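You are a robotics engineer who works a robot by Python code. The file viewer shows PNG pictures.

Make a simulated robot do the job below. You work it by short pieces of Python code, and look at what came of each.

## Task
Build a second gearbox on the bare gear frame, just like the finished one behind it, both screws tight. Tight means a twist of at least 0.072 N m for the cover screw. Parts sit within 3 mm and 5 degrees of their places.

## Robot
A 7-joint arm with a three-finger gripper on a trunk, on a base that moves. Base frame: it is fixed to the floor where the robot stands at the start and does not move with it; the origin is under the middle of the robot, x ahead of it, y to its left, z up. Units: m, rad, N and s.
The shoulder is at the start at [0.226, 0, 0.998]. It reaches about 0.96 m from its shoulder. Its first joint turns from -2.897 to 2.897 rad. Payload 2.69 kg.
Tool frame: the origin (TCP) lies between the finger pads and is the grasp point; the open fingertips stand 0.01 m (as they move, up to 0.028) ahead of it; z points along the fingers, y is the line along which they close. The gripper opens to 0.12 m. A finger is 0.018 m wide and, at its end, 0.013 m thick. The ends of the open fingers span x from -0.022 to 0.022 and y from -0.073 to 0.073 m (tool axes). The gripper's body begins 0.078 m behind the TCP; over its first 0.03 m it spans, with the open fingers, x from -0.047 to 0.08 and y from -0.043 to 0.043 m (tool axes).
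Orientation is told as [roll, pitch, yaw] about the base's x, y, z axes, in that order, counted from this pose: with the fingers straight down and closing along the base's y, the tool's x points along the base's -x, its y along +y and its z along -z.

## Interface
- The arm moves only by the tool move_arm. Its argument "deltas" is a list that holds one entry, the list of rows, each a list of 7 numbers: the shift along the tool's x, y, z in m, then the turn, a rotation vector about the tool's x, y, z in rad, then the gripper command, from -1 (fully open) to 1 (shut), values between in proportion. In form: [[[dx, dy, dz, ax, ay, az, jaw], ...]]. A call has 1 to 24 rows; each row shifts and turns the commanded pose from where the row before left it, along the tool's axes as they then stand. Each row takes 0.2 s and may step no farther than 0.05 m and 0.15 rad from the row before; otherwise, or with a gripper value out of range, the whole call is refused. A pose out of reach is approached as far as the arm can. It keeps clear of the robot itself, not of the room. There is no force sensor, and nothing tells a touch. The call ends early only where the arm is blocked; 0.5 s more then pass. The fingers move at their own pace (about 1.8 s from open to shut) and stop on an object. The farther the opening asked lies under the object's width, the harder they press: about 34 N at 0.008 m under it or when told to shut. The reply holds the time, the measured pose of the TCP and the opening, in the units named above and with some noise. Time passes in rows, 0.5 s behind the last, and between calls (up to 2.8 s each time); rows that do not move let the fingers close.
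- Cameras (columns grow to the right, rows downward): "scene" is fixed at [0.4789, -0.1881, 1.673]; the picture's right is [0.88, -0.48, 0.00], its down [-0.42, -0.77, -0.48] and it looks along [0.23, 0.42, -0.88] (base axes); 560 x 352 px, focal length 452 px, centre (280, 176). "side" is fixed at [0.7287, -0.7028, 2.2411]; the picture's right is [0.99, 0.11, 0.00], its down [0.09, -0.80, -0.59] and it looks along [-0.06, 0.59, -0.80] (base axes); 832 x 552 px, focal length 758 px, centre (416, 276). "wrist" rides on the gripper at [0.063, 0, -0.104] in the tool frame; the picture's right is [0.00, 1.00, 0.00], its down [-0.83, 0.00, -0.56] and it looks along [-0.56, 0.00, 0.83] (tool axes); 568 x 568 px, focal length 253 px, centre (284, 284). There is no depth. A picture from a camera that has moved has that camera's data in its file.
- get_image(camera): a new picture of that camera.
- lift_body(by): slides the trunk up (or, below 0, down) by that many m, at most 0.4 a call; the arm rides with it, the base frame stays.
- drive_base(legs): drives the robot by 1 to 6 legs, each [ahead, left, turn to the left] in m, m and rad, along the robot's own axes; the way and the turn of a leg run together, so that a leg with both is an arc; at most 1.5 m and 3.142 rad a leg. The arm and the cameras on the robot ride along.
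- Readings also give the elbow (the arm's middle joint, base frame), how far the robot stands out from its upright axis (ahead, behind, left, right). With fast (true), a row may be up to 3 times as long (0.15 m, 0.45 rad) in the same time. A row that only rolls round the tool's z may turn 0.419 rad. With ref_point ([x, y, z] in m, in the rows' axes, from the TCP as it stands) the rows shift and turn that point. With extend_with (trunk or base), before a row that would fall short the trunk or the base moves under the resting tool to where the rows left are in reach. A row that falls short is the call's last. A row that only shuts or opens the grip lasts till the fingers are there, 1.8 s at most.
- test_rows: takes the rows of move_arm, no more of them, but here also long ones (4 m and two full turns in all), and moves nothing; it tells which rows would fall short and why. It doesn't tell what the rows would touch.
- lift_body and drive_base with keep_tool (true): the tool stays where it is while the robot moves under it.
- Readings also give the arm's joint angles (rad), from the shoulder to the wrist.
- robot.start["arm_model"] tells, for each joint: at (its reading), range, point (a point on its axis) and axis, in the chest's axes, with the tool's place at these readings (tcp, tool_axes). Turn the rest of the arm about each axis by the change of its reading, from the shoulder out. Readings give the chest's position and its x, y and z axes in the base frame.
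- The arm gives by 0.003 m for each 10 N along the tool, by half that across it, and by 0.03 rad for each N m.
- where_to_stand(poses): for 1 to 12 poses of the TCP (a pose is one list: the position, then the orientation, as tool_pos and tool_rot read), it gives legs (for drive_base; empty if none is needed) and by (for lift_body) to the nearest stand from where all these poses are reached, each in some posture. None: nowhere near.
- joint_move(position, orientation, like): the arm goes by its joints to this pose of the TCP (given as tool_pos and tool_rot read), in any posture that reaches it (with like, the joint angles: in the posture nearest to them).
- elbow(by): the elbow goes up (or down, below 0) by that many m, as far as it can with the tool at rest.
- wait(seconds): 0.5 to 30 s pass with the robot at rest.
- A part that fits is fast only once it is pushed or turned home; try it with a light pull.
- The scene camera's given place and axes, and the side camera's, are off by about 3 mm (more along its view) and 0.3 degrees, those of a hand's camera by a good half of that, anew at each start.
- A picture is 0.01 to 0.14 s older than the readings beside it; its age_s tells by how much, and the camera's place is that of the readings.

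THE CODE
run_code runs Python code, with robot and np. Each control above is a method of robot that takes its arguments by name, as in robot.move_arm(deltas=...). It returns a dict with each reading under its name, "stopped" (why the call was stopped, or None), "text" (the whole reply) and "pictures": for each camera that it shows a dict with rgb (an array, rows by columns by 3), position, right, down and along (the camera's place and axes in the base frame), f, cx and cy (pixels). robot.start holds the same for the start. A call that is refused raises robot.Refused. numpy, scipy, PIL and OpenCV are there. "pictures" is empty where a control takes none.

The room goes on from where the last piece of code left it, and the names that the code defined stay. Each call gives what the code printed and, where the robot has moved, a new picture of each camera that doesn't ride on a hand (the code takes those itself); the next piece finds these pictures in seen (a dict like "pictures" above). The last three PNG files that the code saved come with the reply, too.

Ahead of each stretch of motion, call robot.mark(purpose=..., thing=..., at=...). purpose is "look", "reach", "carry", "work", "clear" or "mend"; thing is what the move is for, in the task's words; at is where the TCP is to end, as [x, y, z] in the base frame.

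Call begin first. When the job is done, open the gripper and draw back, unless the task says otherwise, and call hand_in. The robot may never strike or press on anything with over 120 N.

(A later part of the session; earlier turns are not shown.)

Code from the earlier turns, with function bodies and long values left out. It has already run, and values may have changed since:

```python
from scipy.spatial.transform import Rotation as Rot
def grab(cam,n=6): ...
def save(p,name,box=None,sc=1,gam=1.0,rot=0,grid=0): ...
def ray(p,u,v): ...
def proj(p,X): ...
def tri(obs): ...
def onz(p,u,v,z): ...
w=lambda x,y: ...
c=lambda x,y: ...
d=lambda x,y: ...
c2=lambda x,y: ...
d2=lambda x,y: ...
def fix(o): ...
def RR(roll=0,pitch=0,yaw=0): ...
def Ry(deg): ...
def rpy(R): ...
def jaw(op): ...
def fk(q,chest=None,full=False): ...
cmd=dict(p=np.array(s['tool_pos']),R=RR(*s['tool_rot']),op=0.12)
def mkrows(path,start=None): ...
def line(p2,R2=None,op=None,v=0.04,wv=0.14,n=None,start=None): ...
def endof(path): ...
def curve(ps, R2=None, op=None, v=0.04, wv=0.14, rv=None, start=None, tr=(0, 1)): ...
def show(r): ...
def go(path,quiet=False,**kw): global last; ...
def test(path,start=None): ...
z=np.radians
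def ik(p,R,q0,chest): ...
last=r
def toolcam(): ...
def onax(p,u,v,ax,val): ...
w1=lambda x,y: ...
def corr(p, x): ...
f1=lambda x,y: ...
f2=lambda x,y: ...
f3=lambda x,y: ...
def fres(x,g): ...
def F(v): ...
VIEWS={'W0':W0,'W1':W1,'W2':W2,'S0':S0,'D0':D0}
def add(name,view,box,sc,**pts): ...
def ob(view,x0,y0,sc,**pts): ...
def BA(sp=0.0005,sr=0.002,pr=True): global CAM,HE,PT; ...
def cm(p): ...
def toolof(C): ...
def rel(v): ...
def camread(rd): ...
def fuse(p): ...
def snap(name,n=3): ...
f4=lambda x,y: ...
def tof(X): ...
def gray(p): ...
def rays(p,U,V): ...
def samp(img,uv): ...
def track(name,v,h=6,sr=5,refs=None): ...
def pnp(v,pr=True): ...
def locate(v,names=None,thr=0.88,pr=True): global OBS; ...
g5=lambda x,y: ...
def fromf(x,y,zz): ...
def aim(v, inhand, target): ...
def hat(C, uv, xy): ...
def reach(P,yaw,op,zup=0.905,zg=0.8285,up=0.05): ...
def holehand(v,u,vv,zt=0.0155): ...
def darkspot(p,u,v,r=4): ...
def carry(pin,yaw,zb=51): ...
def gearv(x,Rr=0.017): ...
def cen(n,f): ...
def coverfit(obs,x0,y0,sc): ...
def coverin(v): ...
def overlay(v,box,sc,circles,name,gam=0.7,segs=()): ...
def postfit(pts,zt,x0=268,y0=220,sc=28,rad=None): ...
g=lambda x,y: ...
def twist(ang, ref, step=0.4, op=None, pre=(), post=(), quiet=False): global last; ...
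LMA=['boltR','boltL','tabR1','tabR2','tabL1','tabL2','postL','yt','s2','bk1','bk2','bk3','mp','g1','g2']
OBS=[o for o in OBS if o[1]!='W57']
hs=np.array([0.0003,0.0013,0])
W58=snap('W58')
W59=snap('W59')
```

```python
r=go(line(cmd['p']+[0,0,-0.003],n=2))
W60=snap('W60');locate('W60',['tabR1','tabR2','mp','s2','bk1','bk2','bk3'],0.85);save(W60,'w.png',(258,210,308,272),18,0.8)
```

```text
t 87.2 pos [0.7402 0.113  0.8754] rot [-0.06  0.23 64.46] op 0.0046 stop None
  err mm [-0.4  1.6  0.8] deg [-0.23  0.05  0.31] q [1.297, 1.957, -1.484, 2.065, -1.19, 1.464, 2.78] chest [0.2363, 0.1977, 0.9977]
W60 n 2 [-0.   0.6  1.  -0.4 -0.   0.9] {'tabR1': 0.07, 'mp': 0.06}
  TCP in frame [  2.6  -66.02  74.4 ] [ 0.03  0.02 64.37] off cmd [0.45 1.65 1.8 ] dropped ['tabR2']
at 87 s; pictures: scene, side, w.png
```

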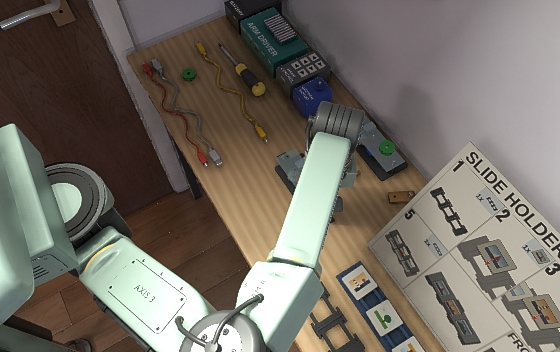

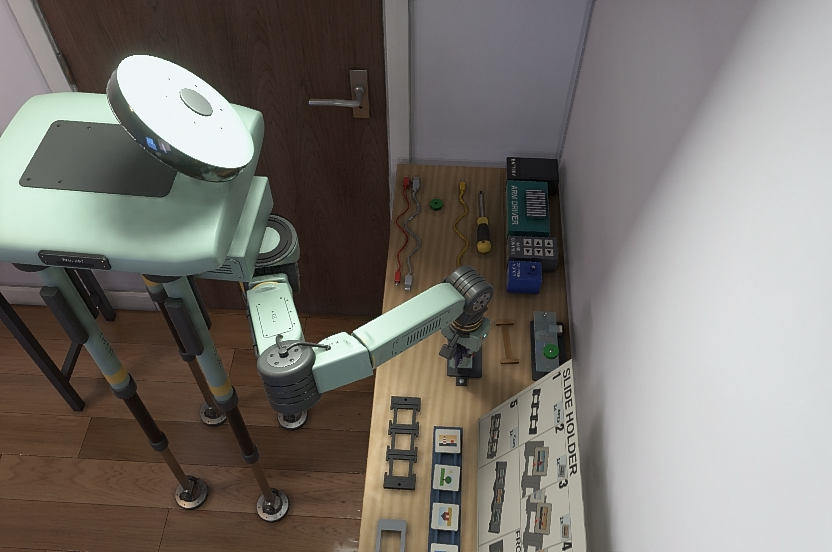

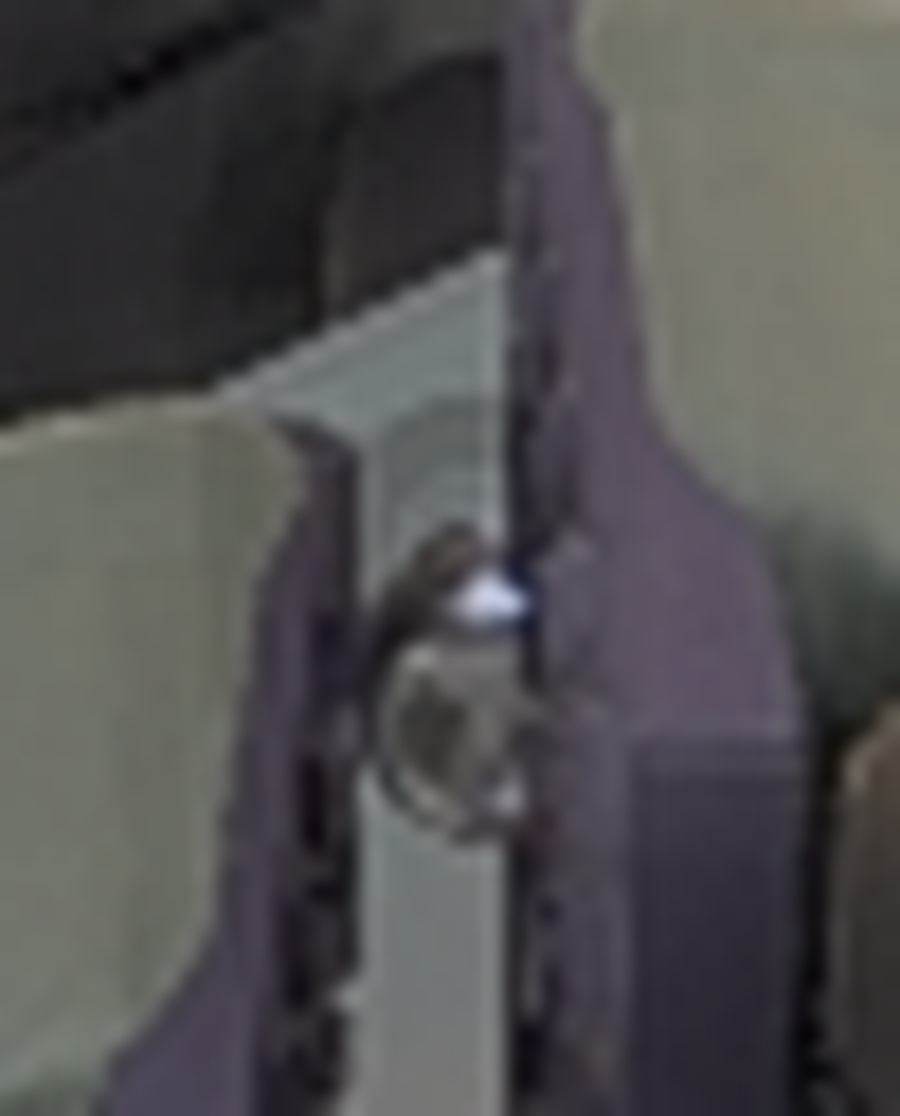

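```python
hs=np.array([0.0003,0.0018,0])
print((cmd['p']+cmd['R']@hs-(PT['postR']+[0.00025,-0.00115,0]))*1e3)
r=twist(-5.6,hs,0.4)
LMB=['tabR1','tabR2','tabL1','boltR','mp','s2','bk1','bk2','bk3','postL','pin1','pin2','pin3']
W61=snap('W61');locate('W61',LMB,0.85);save(W61,'w.png',(258,210,308,272),18,0.8)
```

```text
[ 0.0352  0.317  33.1169]
t 90.4 pos [0.7392 0.1119 0.8762] rot [ 0.4  -0.11 25.55] op 0.0061 stop None
  err mm [-0.7  1.5  1.6] deg [0.41 0.07 0.55] q [1.251, 1.662, -1.311, 2.065, -1.36, 1.751, -2.74] chest [0.2357, 0.1982, 0.995]
W61 n 6 [ 1.7  0.6 -0.2  1.1 -6.3 -1.6] {'tabR2': 0.2, 'tabL1': 0.47, 'boltR': 0.94, 'postL': 0.16, 'pin2': 1.04, 'pin3': 0.79}
  TCP in frame [  0.49 -66.44  75.06] [ 0.   -0.13 25.29] off cmd [-0.92  2.12  2.46] dropped ['tabR1', 'bk1']
at 90 s; pictures: scene, side, w.png
```

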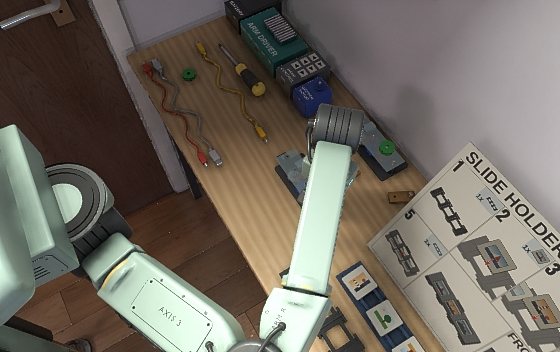

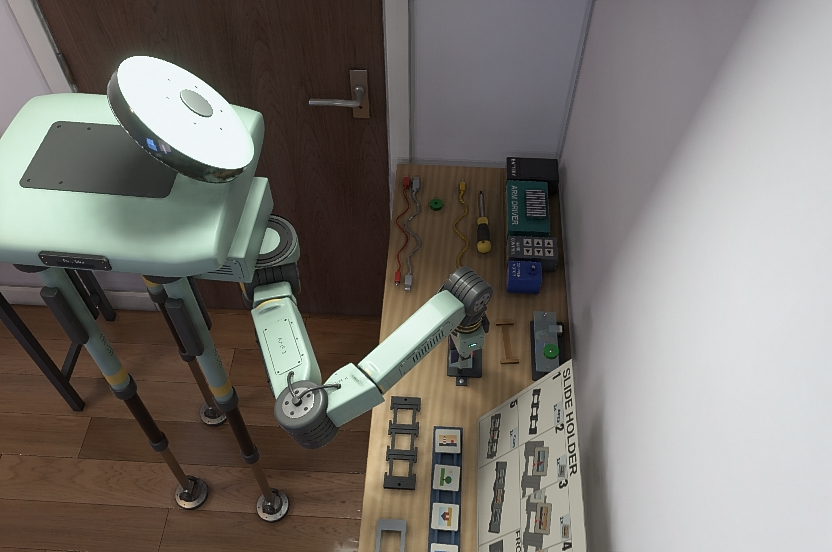

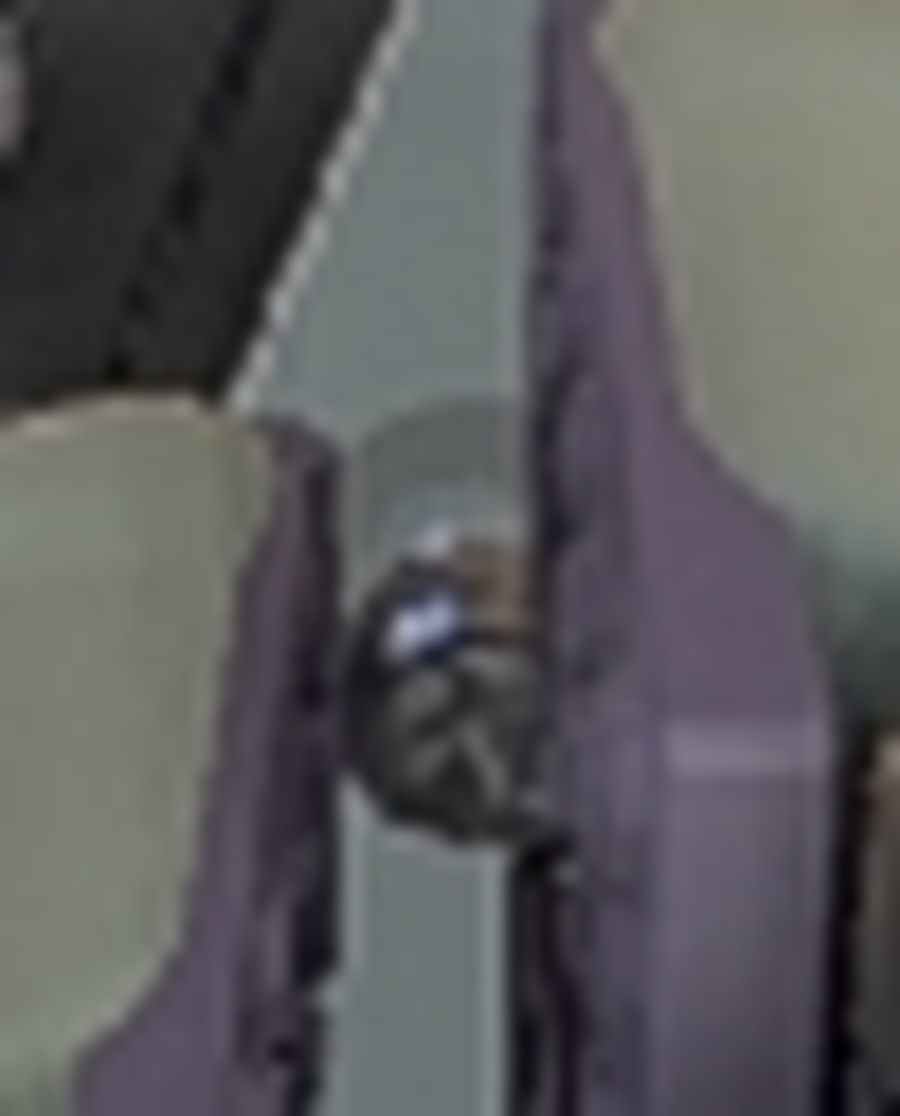

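```python
r=twist(5.6,hs,0.4,pre=[(0.0008,cmd['op'])])
W62=snap('W62');locate('W62',['tabR1','mp','s2','bk1','bk2','bk3'],0.85);save(W62,'w.png',(258,210,308,272),18,0.8)
```

```text
t 93.7 pos [0.7417 0.1126 0.8735] rot [ 0.    0.34 64.11] op 0.005 stop None
  err mm [ 1.1  1.2 -0.3] deg [-0.31  0.15 -0.03] q [1.293, 1.929, -1.47, 2.066, -1.21, 1.492, 2.8] chest [0.2347, 0.1984, 0.9974]
W62 n 2 [ 0.5  1.3  0.4 -0.8  0.1  0.6] {'tabR1': 0.06, 'mp': 0.03}
  TCP in frame [  2.23 -66.14  73.29] [ 0.    0.16 64.01] off cmd [0.1  1.51 1.49] dropped []
at 94 s; pictures: scene, side, w.png
```

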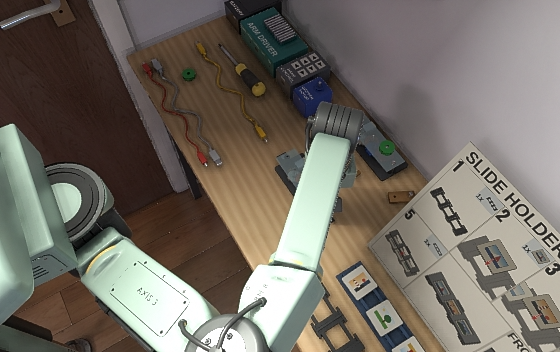

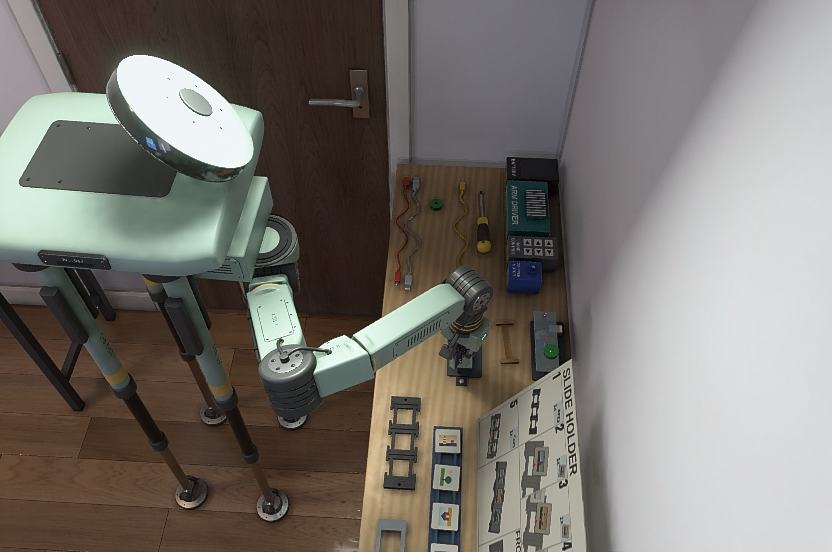

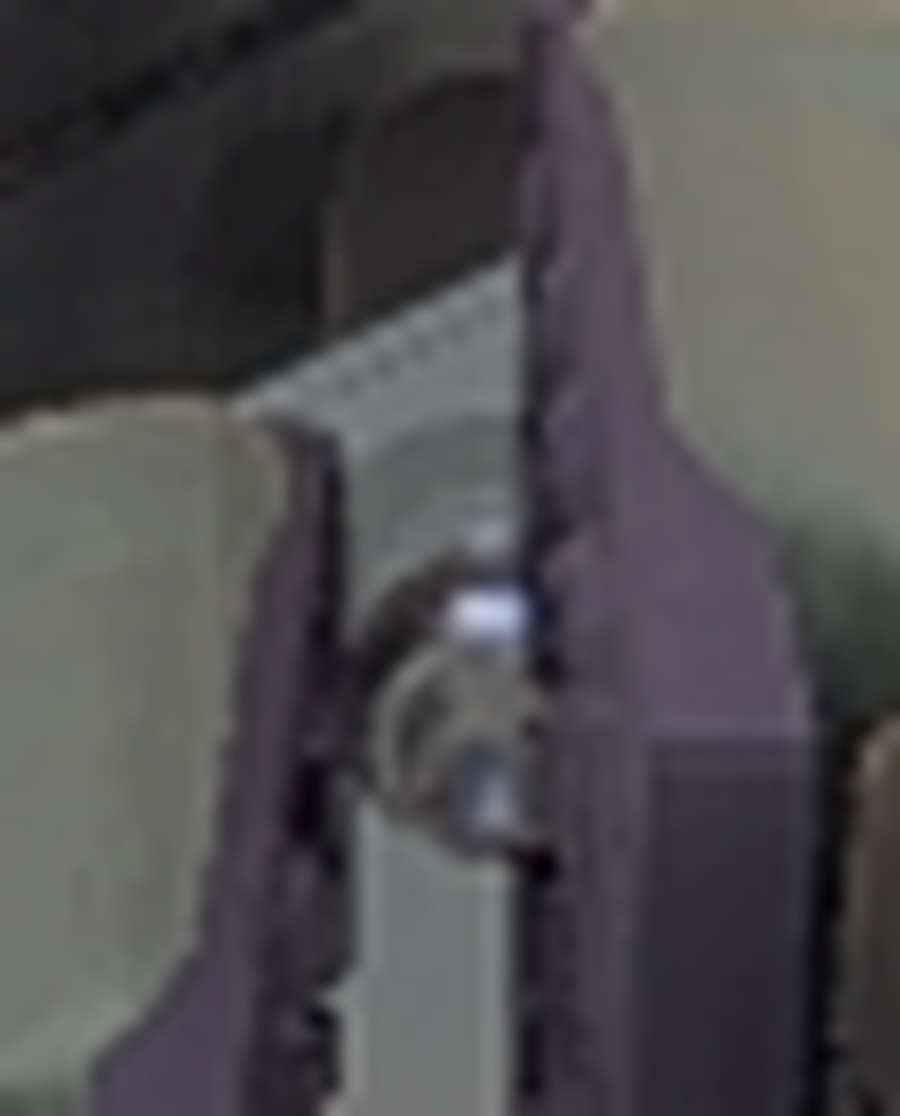

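```python
r=go([(cmd['p']+[0,0,0.0006],cmd['R'],cmd['op']),(cmd['p']+[0,0,0.0006],cmd['R'],0.014)])
W63=snap('W63');locate('W63',['tabR1','mp','s2','bk1','bk2','bk3'],0.85);save(W63,'w.png',(258,210,308,272),18,0.8)
```

```text
t 94.4 pos [0.7419 0.1108 0.8747] rot [-0.06 -0.11 63.6 ] op 0.0134 stop None
  err mm [ 1.3 -0.6  0.3] deg [ 0.08 -0.1  -0.55] q [1.297, 1.927, -1.468, 2.065, -1.211, 1.487, 2.803] chest [0.2349, 0.1983, 0.9974]
W63 n 2 [-0.4  0.7  1.1 -0.5 -0.4  1.4] {'tabR1': 0.09, 'mp': 0.09}
  TCP in frame [  3.43 -67.01  73.44] [-0.07 -0.27 63.51] off cmd [1.33 0.7  1.04] dropped []
at 94 s; pictures: scene, side, w.png
```

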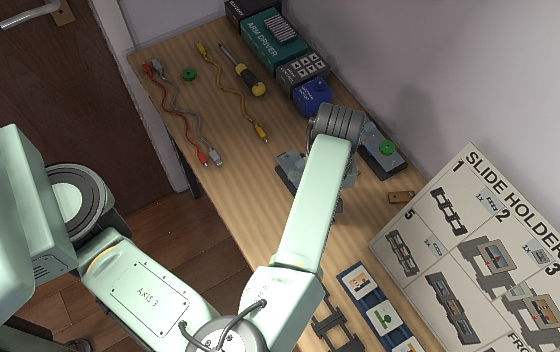

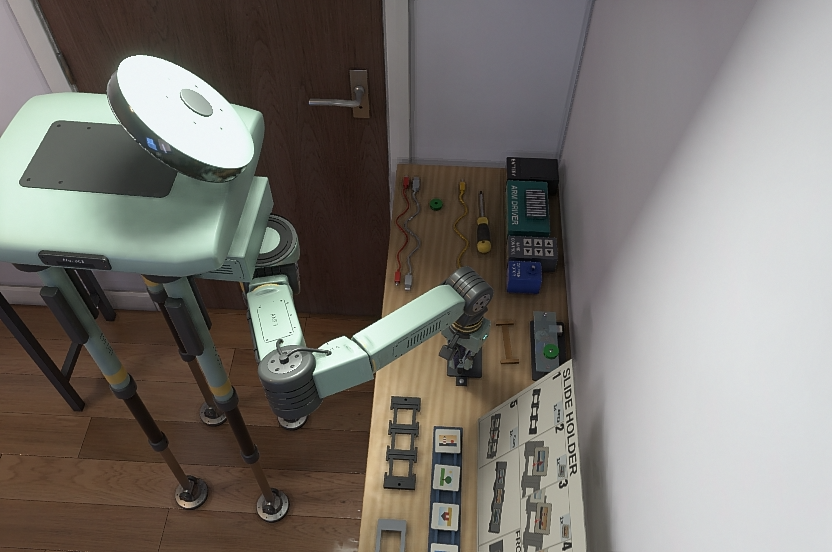

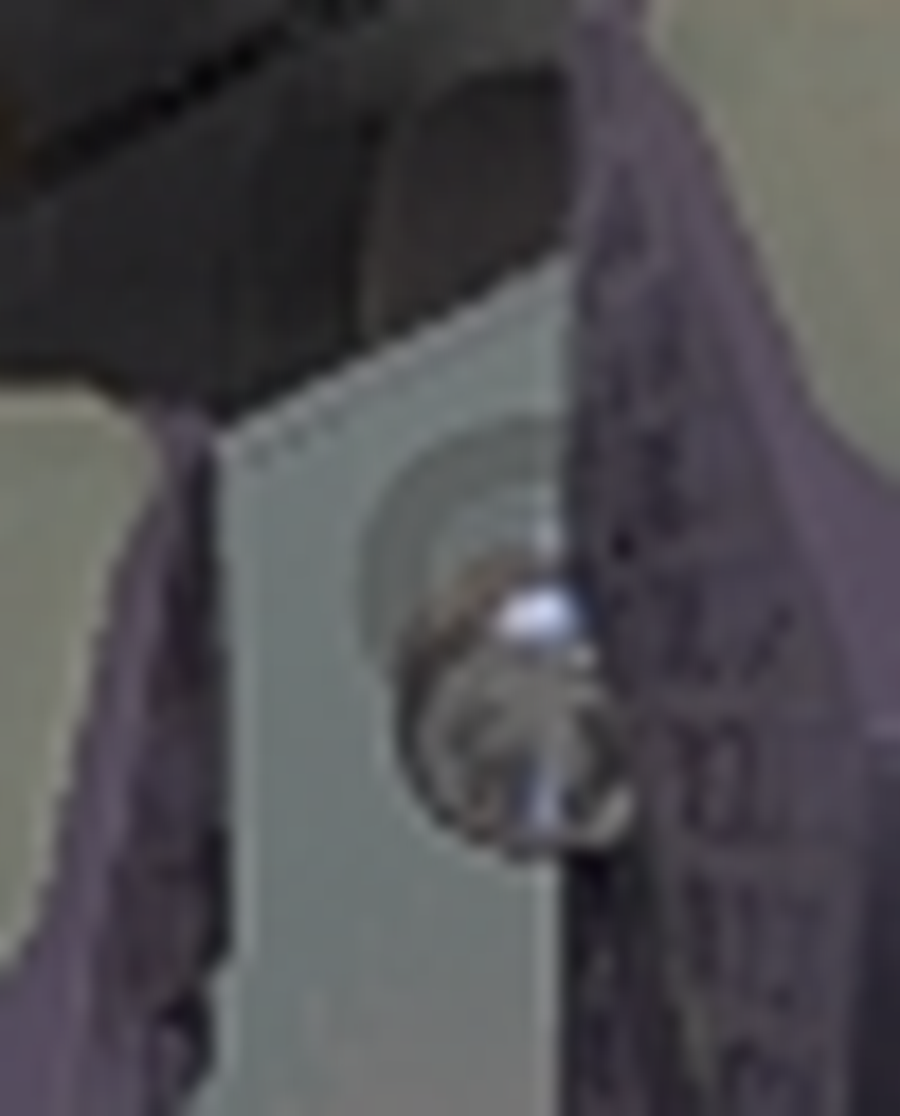

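```python
import inspect
p=snap('W64',6)
save(p,'w.png',sc=1.6)
save(p,'wz.png',box=(224,190,344,310),sc=8,gam=0.8)
s=grab('scene',8);save(s,'s.png',sc=2)
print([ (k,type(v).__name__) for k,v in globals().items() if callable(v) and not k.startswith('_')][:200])
```

```text
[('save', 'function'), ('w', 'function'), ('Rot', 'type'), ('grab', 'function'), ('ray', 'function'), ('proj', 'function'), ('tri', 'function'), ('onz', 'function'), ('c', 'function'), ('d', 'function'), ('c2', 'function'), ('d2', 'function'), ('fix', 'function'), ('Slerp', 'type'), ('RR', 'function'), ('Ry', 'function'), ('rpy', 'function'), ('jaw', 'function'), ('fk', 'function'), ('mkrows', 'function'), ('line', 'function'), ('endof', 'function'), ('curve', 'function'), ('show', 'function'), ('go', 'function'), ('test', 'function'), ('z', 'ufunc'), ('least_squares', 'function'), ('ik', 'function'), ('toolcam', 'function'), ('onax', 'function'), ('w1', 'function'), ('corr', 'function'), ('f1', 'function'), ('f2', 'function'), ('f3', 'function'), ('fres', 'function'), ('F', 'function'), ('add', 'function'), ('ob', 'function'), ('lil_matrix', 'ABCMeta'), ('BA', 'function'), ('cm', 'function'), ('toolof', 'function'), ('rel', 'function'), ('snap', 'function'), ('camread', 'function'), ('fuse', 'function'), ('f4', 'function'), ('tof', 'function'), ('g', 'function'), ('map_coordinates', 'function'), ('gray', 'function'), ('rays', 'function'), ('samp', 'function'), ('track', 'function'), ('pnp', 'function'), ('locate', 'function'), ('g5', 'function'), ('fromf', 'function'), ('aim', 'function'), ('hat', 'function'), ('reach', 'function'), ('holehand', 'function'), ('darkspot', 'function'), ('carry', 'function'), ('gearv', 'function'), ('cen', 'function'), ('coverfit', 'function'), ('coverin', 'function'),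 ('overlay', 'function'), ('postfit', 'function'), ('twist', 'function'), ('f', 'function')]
at 94 s; pictures: w.png, wz.png, s.png
```

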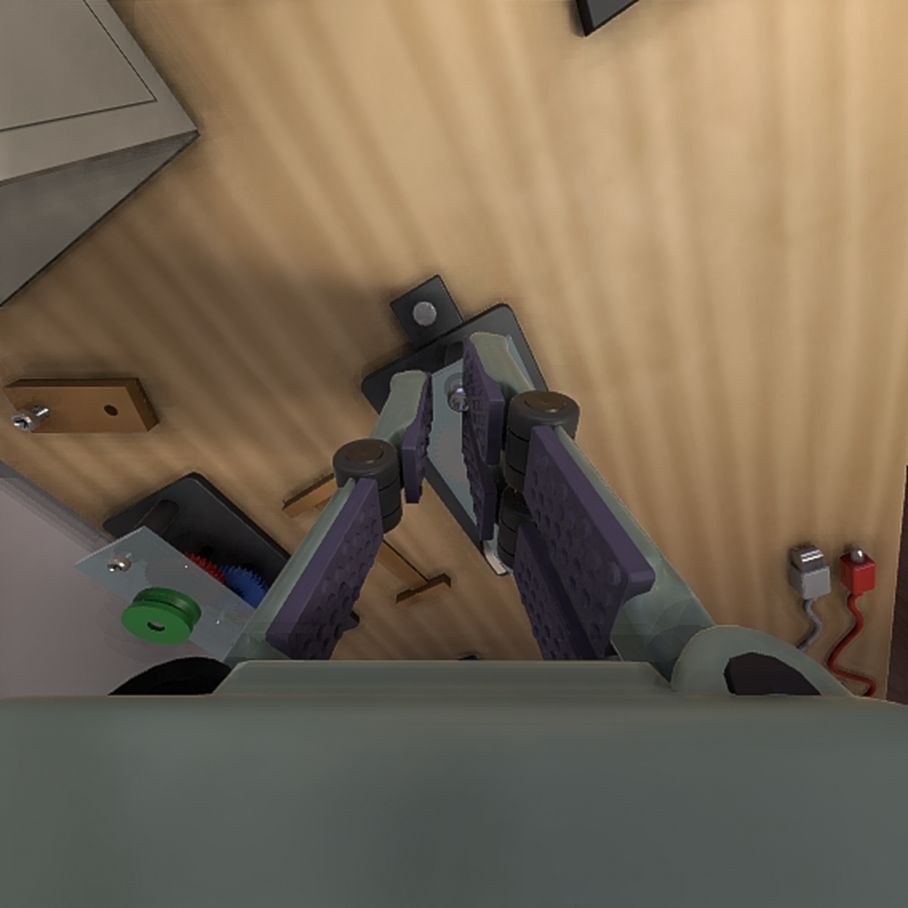

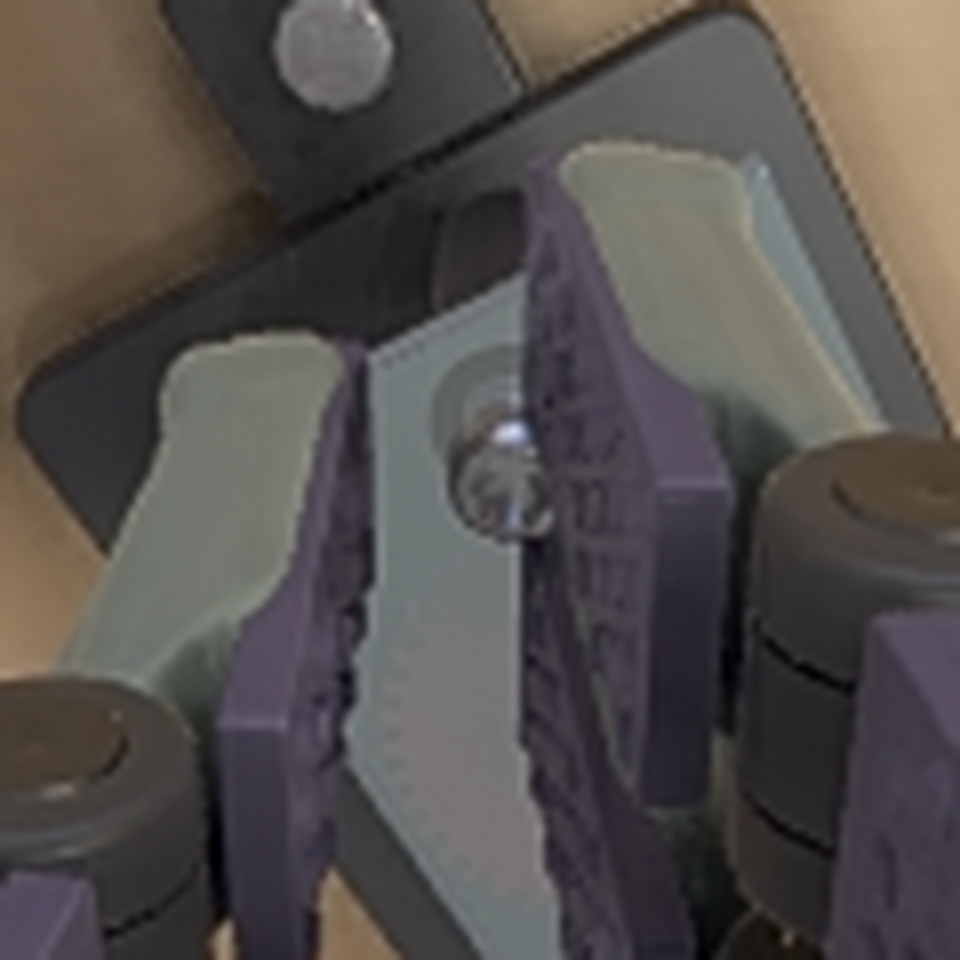

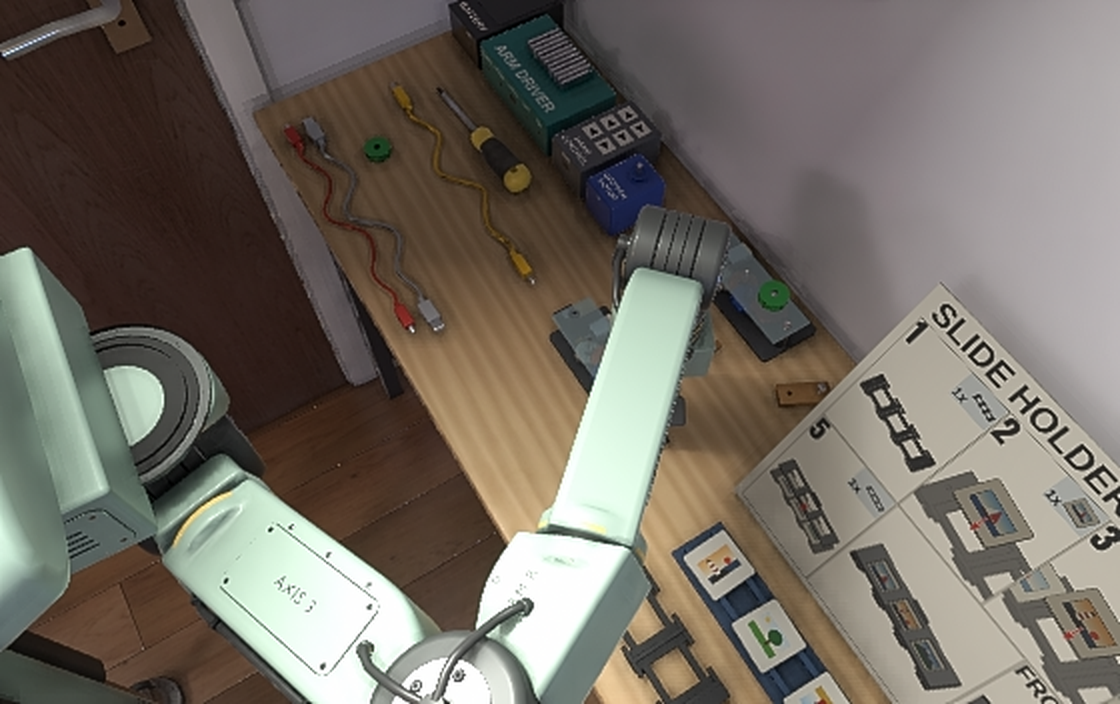

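```python
postR=np.array([0.7385,0.1128]);print(PT.get('postR'),PT.get('postL'))
PREF=np.array([0.0069,0,0])
p0=cmd['p'].copy();R0=cmd['R'].copy()
p1=p0+R0@np.array([0,0.0025,-0.002]);p2=p1+[0,0,0.007]
pa=[(p1,R0,0.018),(p2,R0,0.018)]
ang=-z(320.9)
for i in range(1,15): pa.append((p2,R0@Rot.from_euler('z',ang*i/14).as_matrix(),0.018))
R1=pa[-1][1]
tgt=np.array([postR[0],postR[1],p2[2]-0.001])-R1@PREF-np.array([-0.0001,0.0013,0])
pa.append((tgt,R1,0.018))
print(np.degrees(rpy(R1)),tgt,p2)
test(pa)
```

```text
[0.7386 0.1128 0.8415] [0.7326 0.245  0.8418]
[  0.    0.  -39.1] [0.7449 0.1144 0.8824] [0.7383 0.1125 0.8834]
every row is in reach
at 94 s; pictures: scene, side
```

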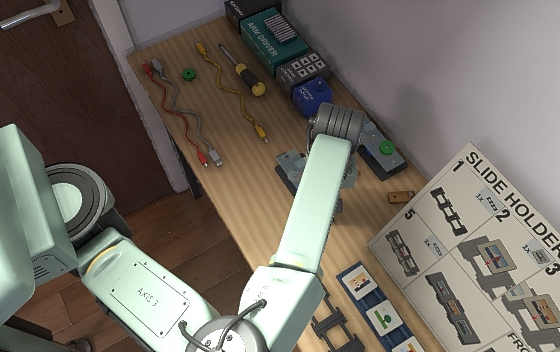

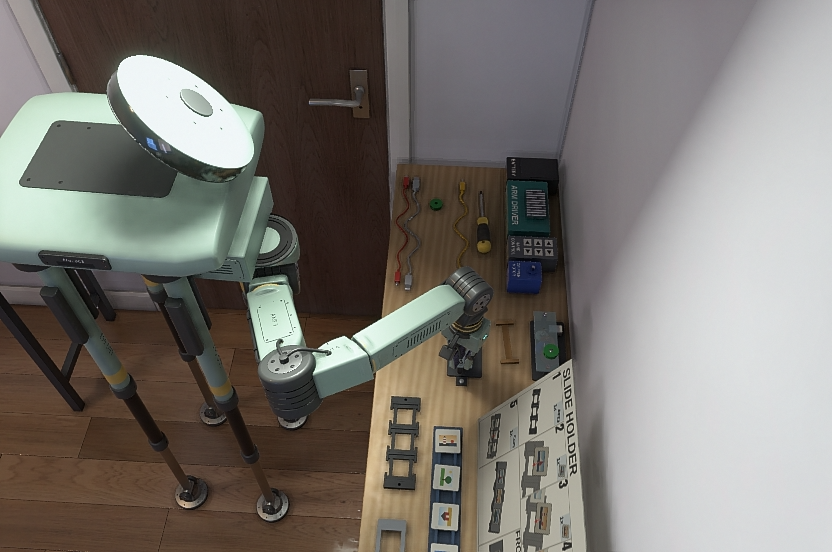

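```python
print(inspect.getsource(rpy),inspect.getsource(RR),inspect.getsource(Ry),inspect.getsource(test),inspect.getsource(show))
R0=np.diag([-1.,1.,-1.])
print(np.degrees(rpy(cmd['R'])),np.degrees(rpy(pa[-1][1])),last['tool_rot'])
print(np.round(np.array(mkrows(pa)),4))
import dis
used=set()
for k,v in list(globals().items()):
    if inspect.isfunction(v) and v.__globals__ is globals() and k in 'save grab ray proj tri onz RR Ry rpy jaw fk mkrows line endof curve show go test onax corr ob BA cm toolof snap camread fuse tof gray rays samp track pnp locate fromf aim hat darkspot postfit overlay twist reach carry'.split():
        used|={i.argval for i in dis.get_instructions(v) if i.opname=='LOAD_GLOBAL'}
print(sorted(used))
```

```text
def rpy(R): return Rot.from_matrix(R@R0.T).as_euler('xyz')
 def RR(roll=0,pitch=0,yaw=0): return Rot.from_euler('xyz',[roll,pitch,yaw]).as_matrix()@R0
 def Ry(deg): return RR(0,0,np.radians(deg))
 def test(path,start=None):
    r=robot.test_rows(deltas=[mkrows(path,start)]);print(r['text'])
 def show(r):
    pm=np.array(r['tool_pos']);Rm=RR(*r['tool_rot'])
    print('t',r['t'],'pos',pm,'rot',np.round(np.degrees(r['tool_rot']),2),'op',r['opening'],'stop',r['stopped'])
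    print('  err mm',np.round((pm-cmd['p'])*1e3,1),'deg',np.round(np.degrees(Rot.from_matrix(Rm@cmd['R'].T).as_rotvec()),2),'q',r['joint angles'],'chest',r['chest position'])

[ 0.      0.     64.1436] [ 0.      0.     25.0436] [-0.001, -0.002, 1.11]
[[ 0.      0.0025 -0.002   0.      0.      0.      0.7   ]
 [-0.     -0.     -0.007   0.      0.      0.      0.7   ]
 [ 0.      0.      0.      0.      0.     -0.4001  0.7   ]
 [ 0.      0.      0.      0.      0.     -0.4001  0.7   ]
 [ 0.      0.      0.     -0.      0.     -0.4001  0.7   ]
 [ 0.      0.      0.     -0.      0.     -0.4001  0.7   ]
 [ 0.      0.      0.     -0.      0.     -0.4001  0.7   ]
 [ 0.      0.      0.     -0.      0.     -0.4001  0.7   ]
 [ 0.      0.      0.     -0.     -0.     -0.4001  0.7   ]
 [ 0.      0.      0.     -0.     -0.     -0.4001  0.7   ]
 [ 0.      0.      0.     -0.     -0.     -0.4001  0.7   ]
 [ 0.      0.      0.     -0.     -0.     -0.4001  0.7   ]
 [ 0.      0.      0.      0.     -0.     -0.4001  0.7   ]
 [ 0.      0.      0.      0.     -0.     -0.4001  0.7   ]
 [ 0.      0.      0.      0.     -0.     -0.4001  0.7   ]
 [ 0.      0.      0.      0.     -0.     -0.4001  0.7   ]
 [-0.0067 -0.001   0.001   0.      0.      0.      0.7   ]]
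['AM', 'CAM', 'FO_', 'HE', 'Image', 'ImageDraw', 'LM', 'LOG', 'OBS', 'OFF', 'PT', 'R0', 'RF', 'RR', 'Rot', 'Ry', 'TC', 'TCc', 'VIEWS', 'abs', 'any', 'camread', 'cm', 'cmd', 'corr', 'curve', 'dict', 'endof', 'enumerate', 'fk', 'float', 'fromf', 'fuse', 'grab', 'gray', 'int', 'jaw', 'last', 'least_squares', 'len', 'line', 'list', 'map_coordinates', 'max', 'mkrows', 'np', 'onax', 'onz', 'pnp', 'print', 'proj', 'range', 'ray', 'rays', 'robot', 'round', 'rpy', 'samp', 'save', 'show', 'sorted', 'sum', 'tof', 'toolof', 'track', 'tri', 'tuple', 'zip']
at 94 s; pictures: none, as the robot has not moved
```

```python
robot.mark(purpose='work',thing='first cover screw',at=[float(x) for x in pa[-1][0]])
go(pa)
LR=['tabR1','tabR2','tabL1','boltR','mp','s2','bk1','bk2','bk3','postL','pin1','pin2','pin3']
p=snap('W65',6);locate('W65',LR)
save(p,'w.png',sc=1.6)
save(p,'wz.png',box=(224,180,344,300),sc=8,gam=0.8)
pp,Rr=toolof(CAM['W65'])
for zz in (42.6,48.1,52.4):
    X=np.array([0.7386,0.1128,0.802+zz*1e-3]);print(zz,np.round(Rr.T@(X-pp)*1e3,2),proj(CAM['W65'],X))
```

```text
t 98.4 pos [0.7446 0.1147 0.8828] rot [ 0.   -0.06 24.98] op 0.0174 stop None
  err mm [-0.3  0.3  0.4] deg [ 0.02 -0.05 -0.06] q [1.23, 1.667, -1.3, 2.049, -1.358, 1.763, -2.726] chest [0.2359, 0.1983, 0.9978]
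W65 n 5 [ 0.4  0.8  0.1 -0.1  0.5 -0.9] {'tabR1': 0.68, 'tabR2': 0.35, 'postL': 0.97, 'pin1': 0.24, 'pin2': 0.35}
  TCP in frame [  6.33 -63.74  82.45] [-0.03 -0.2  25.  ] off cmd [-0.18  1.07  2.05] dropped ['tabL1', 'boltR']
42.6 [ 6.78  0.15 39.82] [282.558  227.5892]
48.1 [ 6.76  0.15 34.32] [282.501  231.1842]
52.4 [ 6.75  0.15 30.02] [282.4539 234.1581]
at 98 s; pictures: scene, side, w.png, wz.png
```

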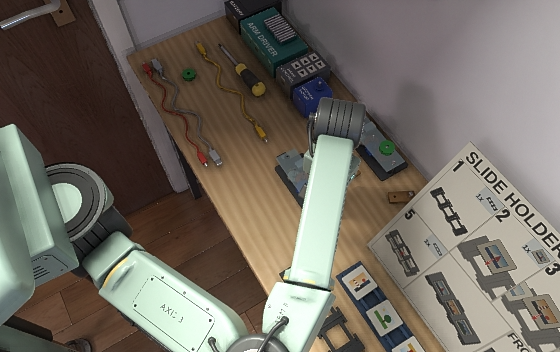

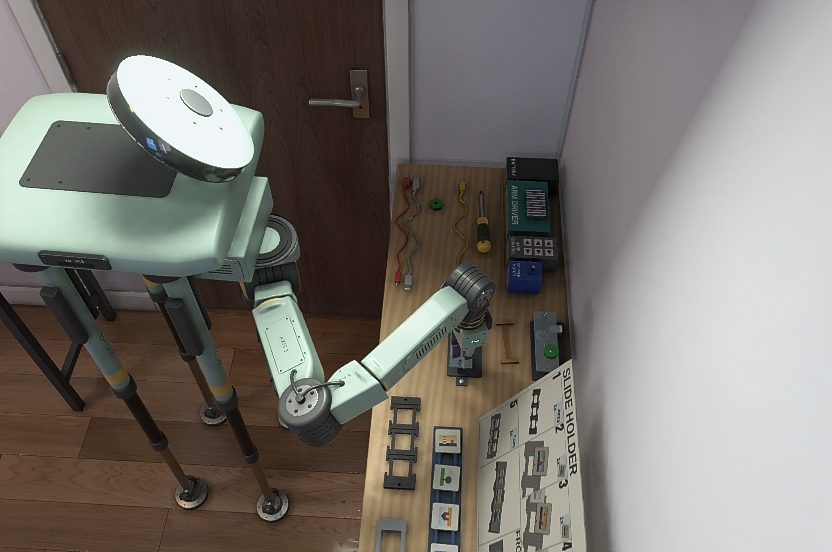

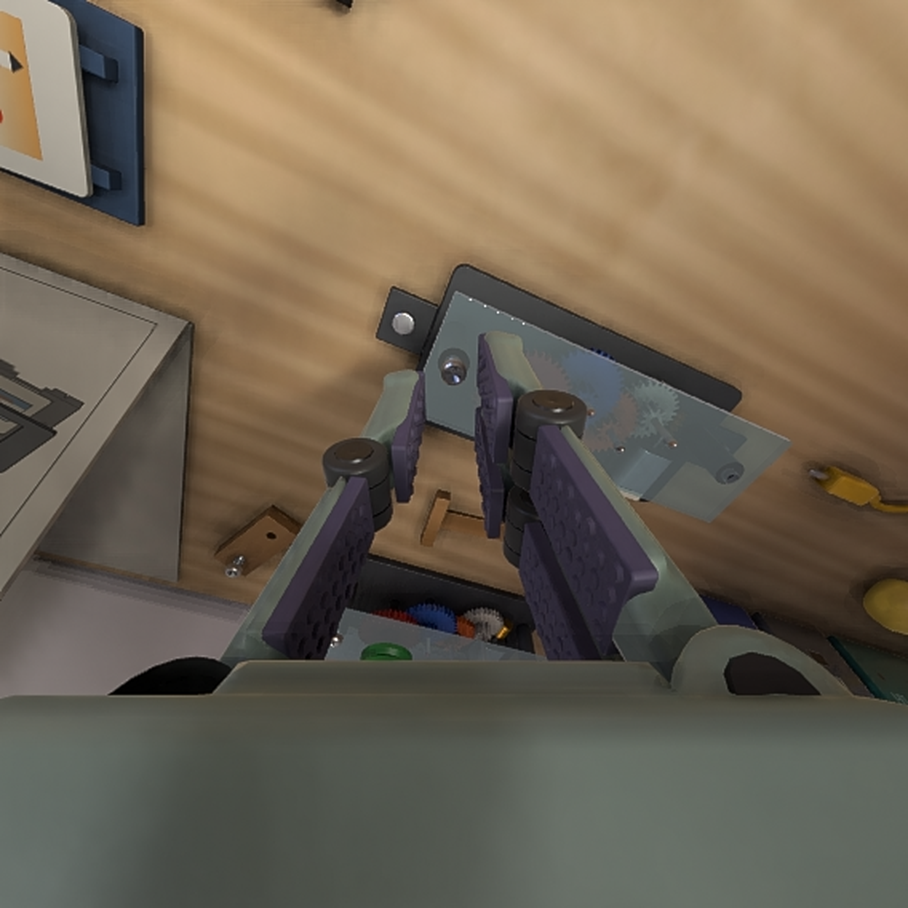

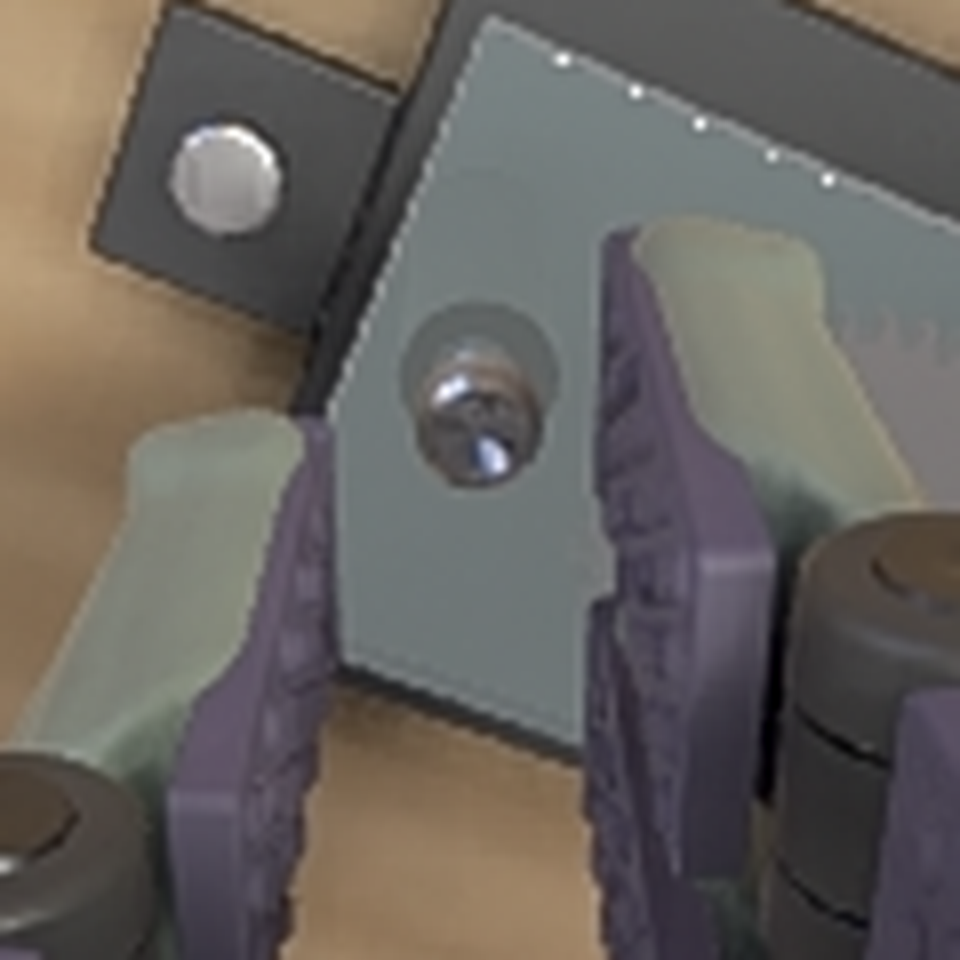

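```python
Rc=cmd['R'].copy()
pt=cmd['p']+Rc@np.array([0,0.0008,0.0075])
go([(pt,Rc,0.018),(pt,Rc,0.018),(pt,Rc,0.003)])
p=snap('W66',6);locate('W66',LR)
save(p,'wz.png',box=(224,180,344,300),sc=8,gam=0.8)
save(p,'wzz.png',box=(260,212,308,260),sc=20,gam=0.8)
pp,Rr=toolof(CAM['W66'])
for zz in (42.6,48.1,52.4):
    X=np.array([0.7386,0.1128,0.802+zz*1e-3]);print(zz,np.round(Rr.T@(X-pp)*1e3,2),proj(CAM['W66'],X))
```

```text
t 99.7 pos [0.7454 0.1151 0.8752] rot [ 0.   -0.06 24.98] op 0.0088 stop None
  err mm [ 0.9 -0.   0.3] deg [ 0.02 -0.05 -0.06] q [1.232, 1.658, -1.314, 2.058, -1.374, 1.754, -2.721] chest [0.236, 0.1983, 0.9978]
W66 n 7 [ 1.7  0.7  0.1  1.3 -2.7 -5.2] {'tabR1': 0.63, 'tabR2': 0.32, 'tabL1': 0.78, 'postL': 0.32, 'pin1': 0.61, 'pin2': 0.39, 'pin3': 0.26}
  TCP in frame [  6.12 -62.38  74.39] [-0.37 -0.14 25.08] off cmd [-0.11  1.7   1.49] dropped ['boltR', 'bk1']
42.6 [ 7.05 -0.99 31.78] [280.4326 232.4135]
48.1 [ 7.04 -1.03 26.28] [280.241  236.3395]
52.4 [ 7.03 -1.06 21.98] [280.0821 239.5966]
at 100 s; pictures: scene, side, wz.png, wzz.png
```

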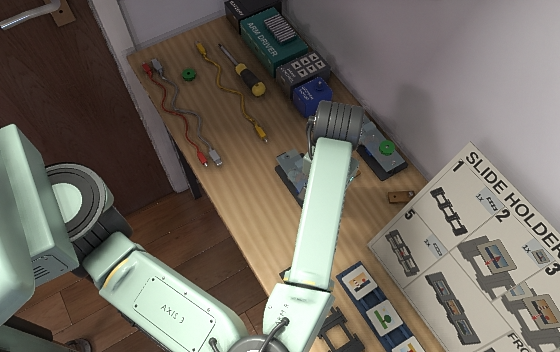

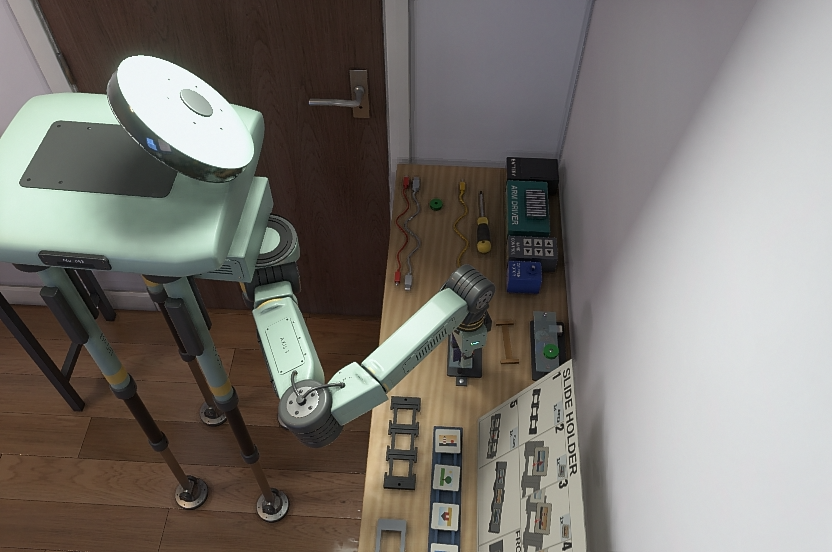

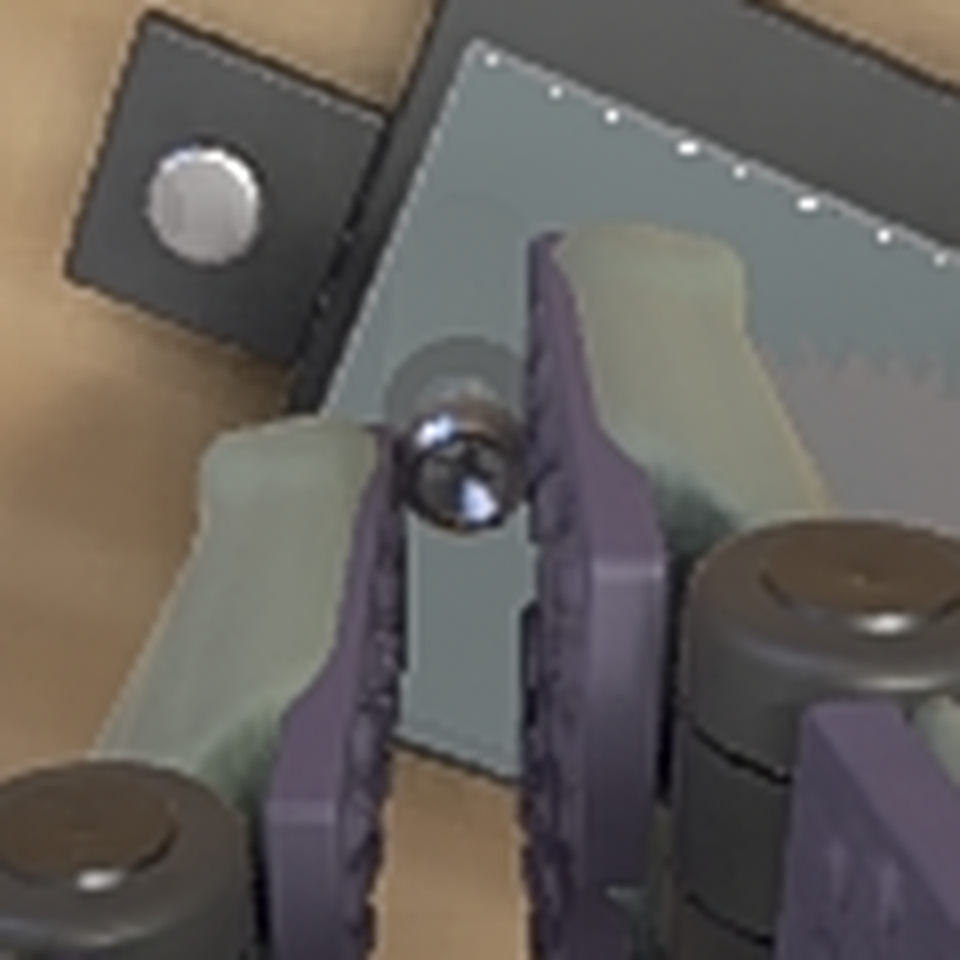

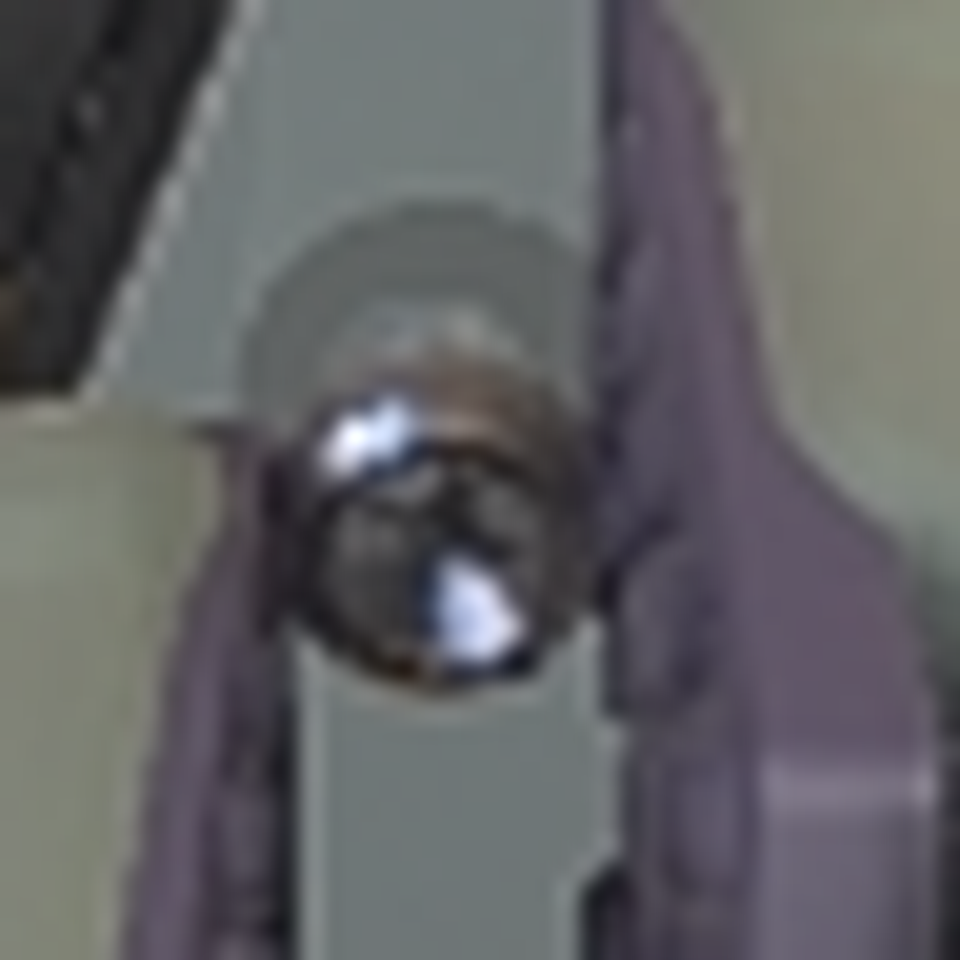

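```python
PREF=np.array([0.0068,0.0,0])
r=twist(5.55,PREF,step=0.3,op=0.003,pre=[(0.001,0.003)])
p=snap('W67',6);locate('W67',LR)
save(p,'w.png',sc=1.6)
save(p,'wz.png',box=(224,180,344,300),sc=8,gam=0.8)
save(p,'wzz.png',box=(260,212,308,260),sc=20,gam=0.8)
```

```text
t 104.4 pos [0.7411 0.1196 0.8739] rot [-0.4   0.17 66.63] op 0.0088 stop None
  err mm [ 0.1  1.1 -0. ] deg [-0.32 -0.3  -0.42] q [1.281, 1.922, -1.463, 2.073, -1.22, 1.496, 2.779] chest [0.2359, 0.1984, 0.9975]
W67 n 3 [ 0.2  0.   0.9 -0.1  0.5  0. ] {'tabR1': 0.38, 'tabR2': 0.84, 'mp': 0.04}
  TCP in frame [  3.2  -59.33  72.41] [-0.41  0.07 66.56] off cmd [0.34 1.23 0.51] dropped ['bk1']
at 104 s; pictures: scene, side, w.png, wz.png, wzz.png
```

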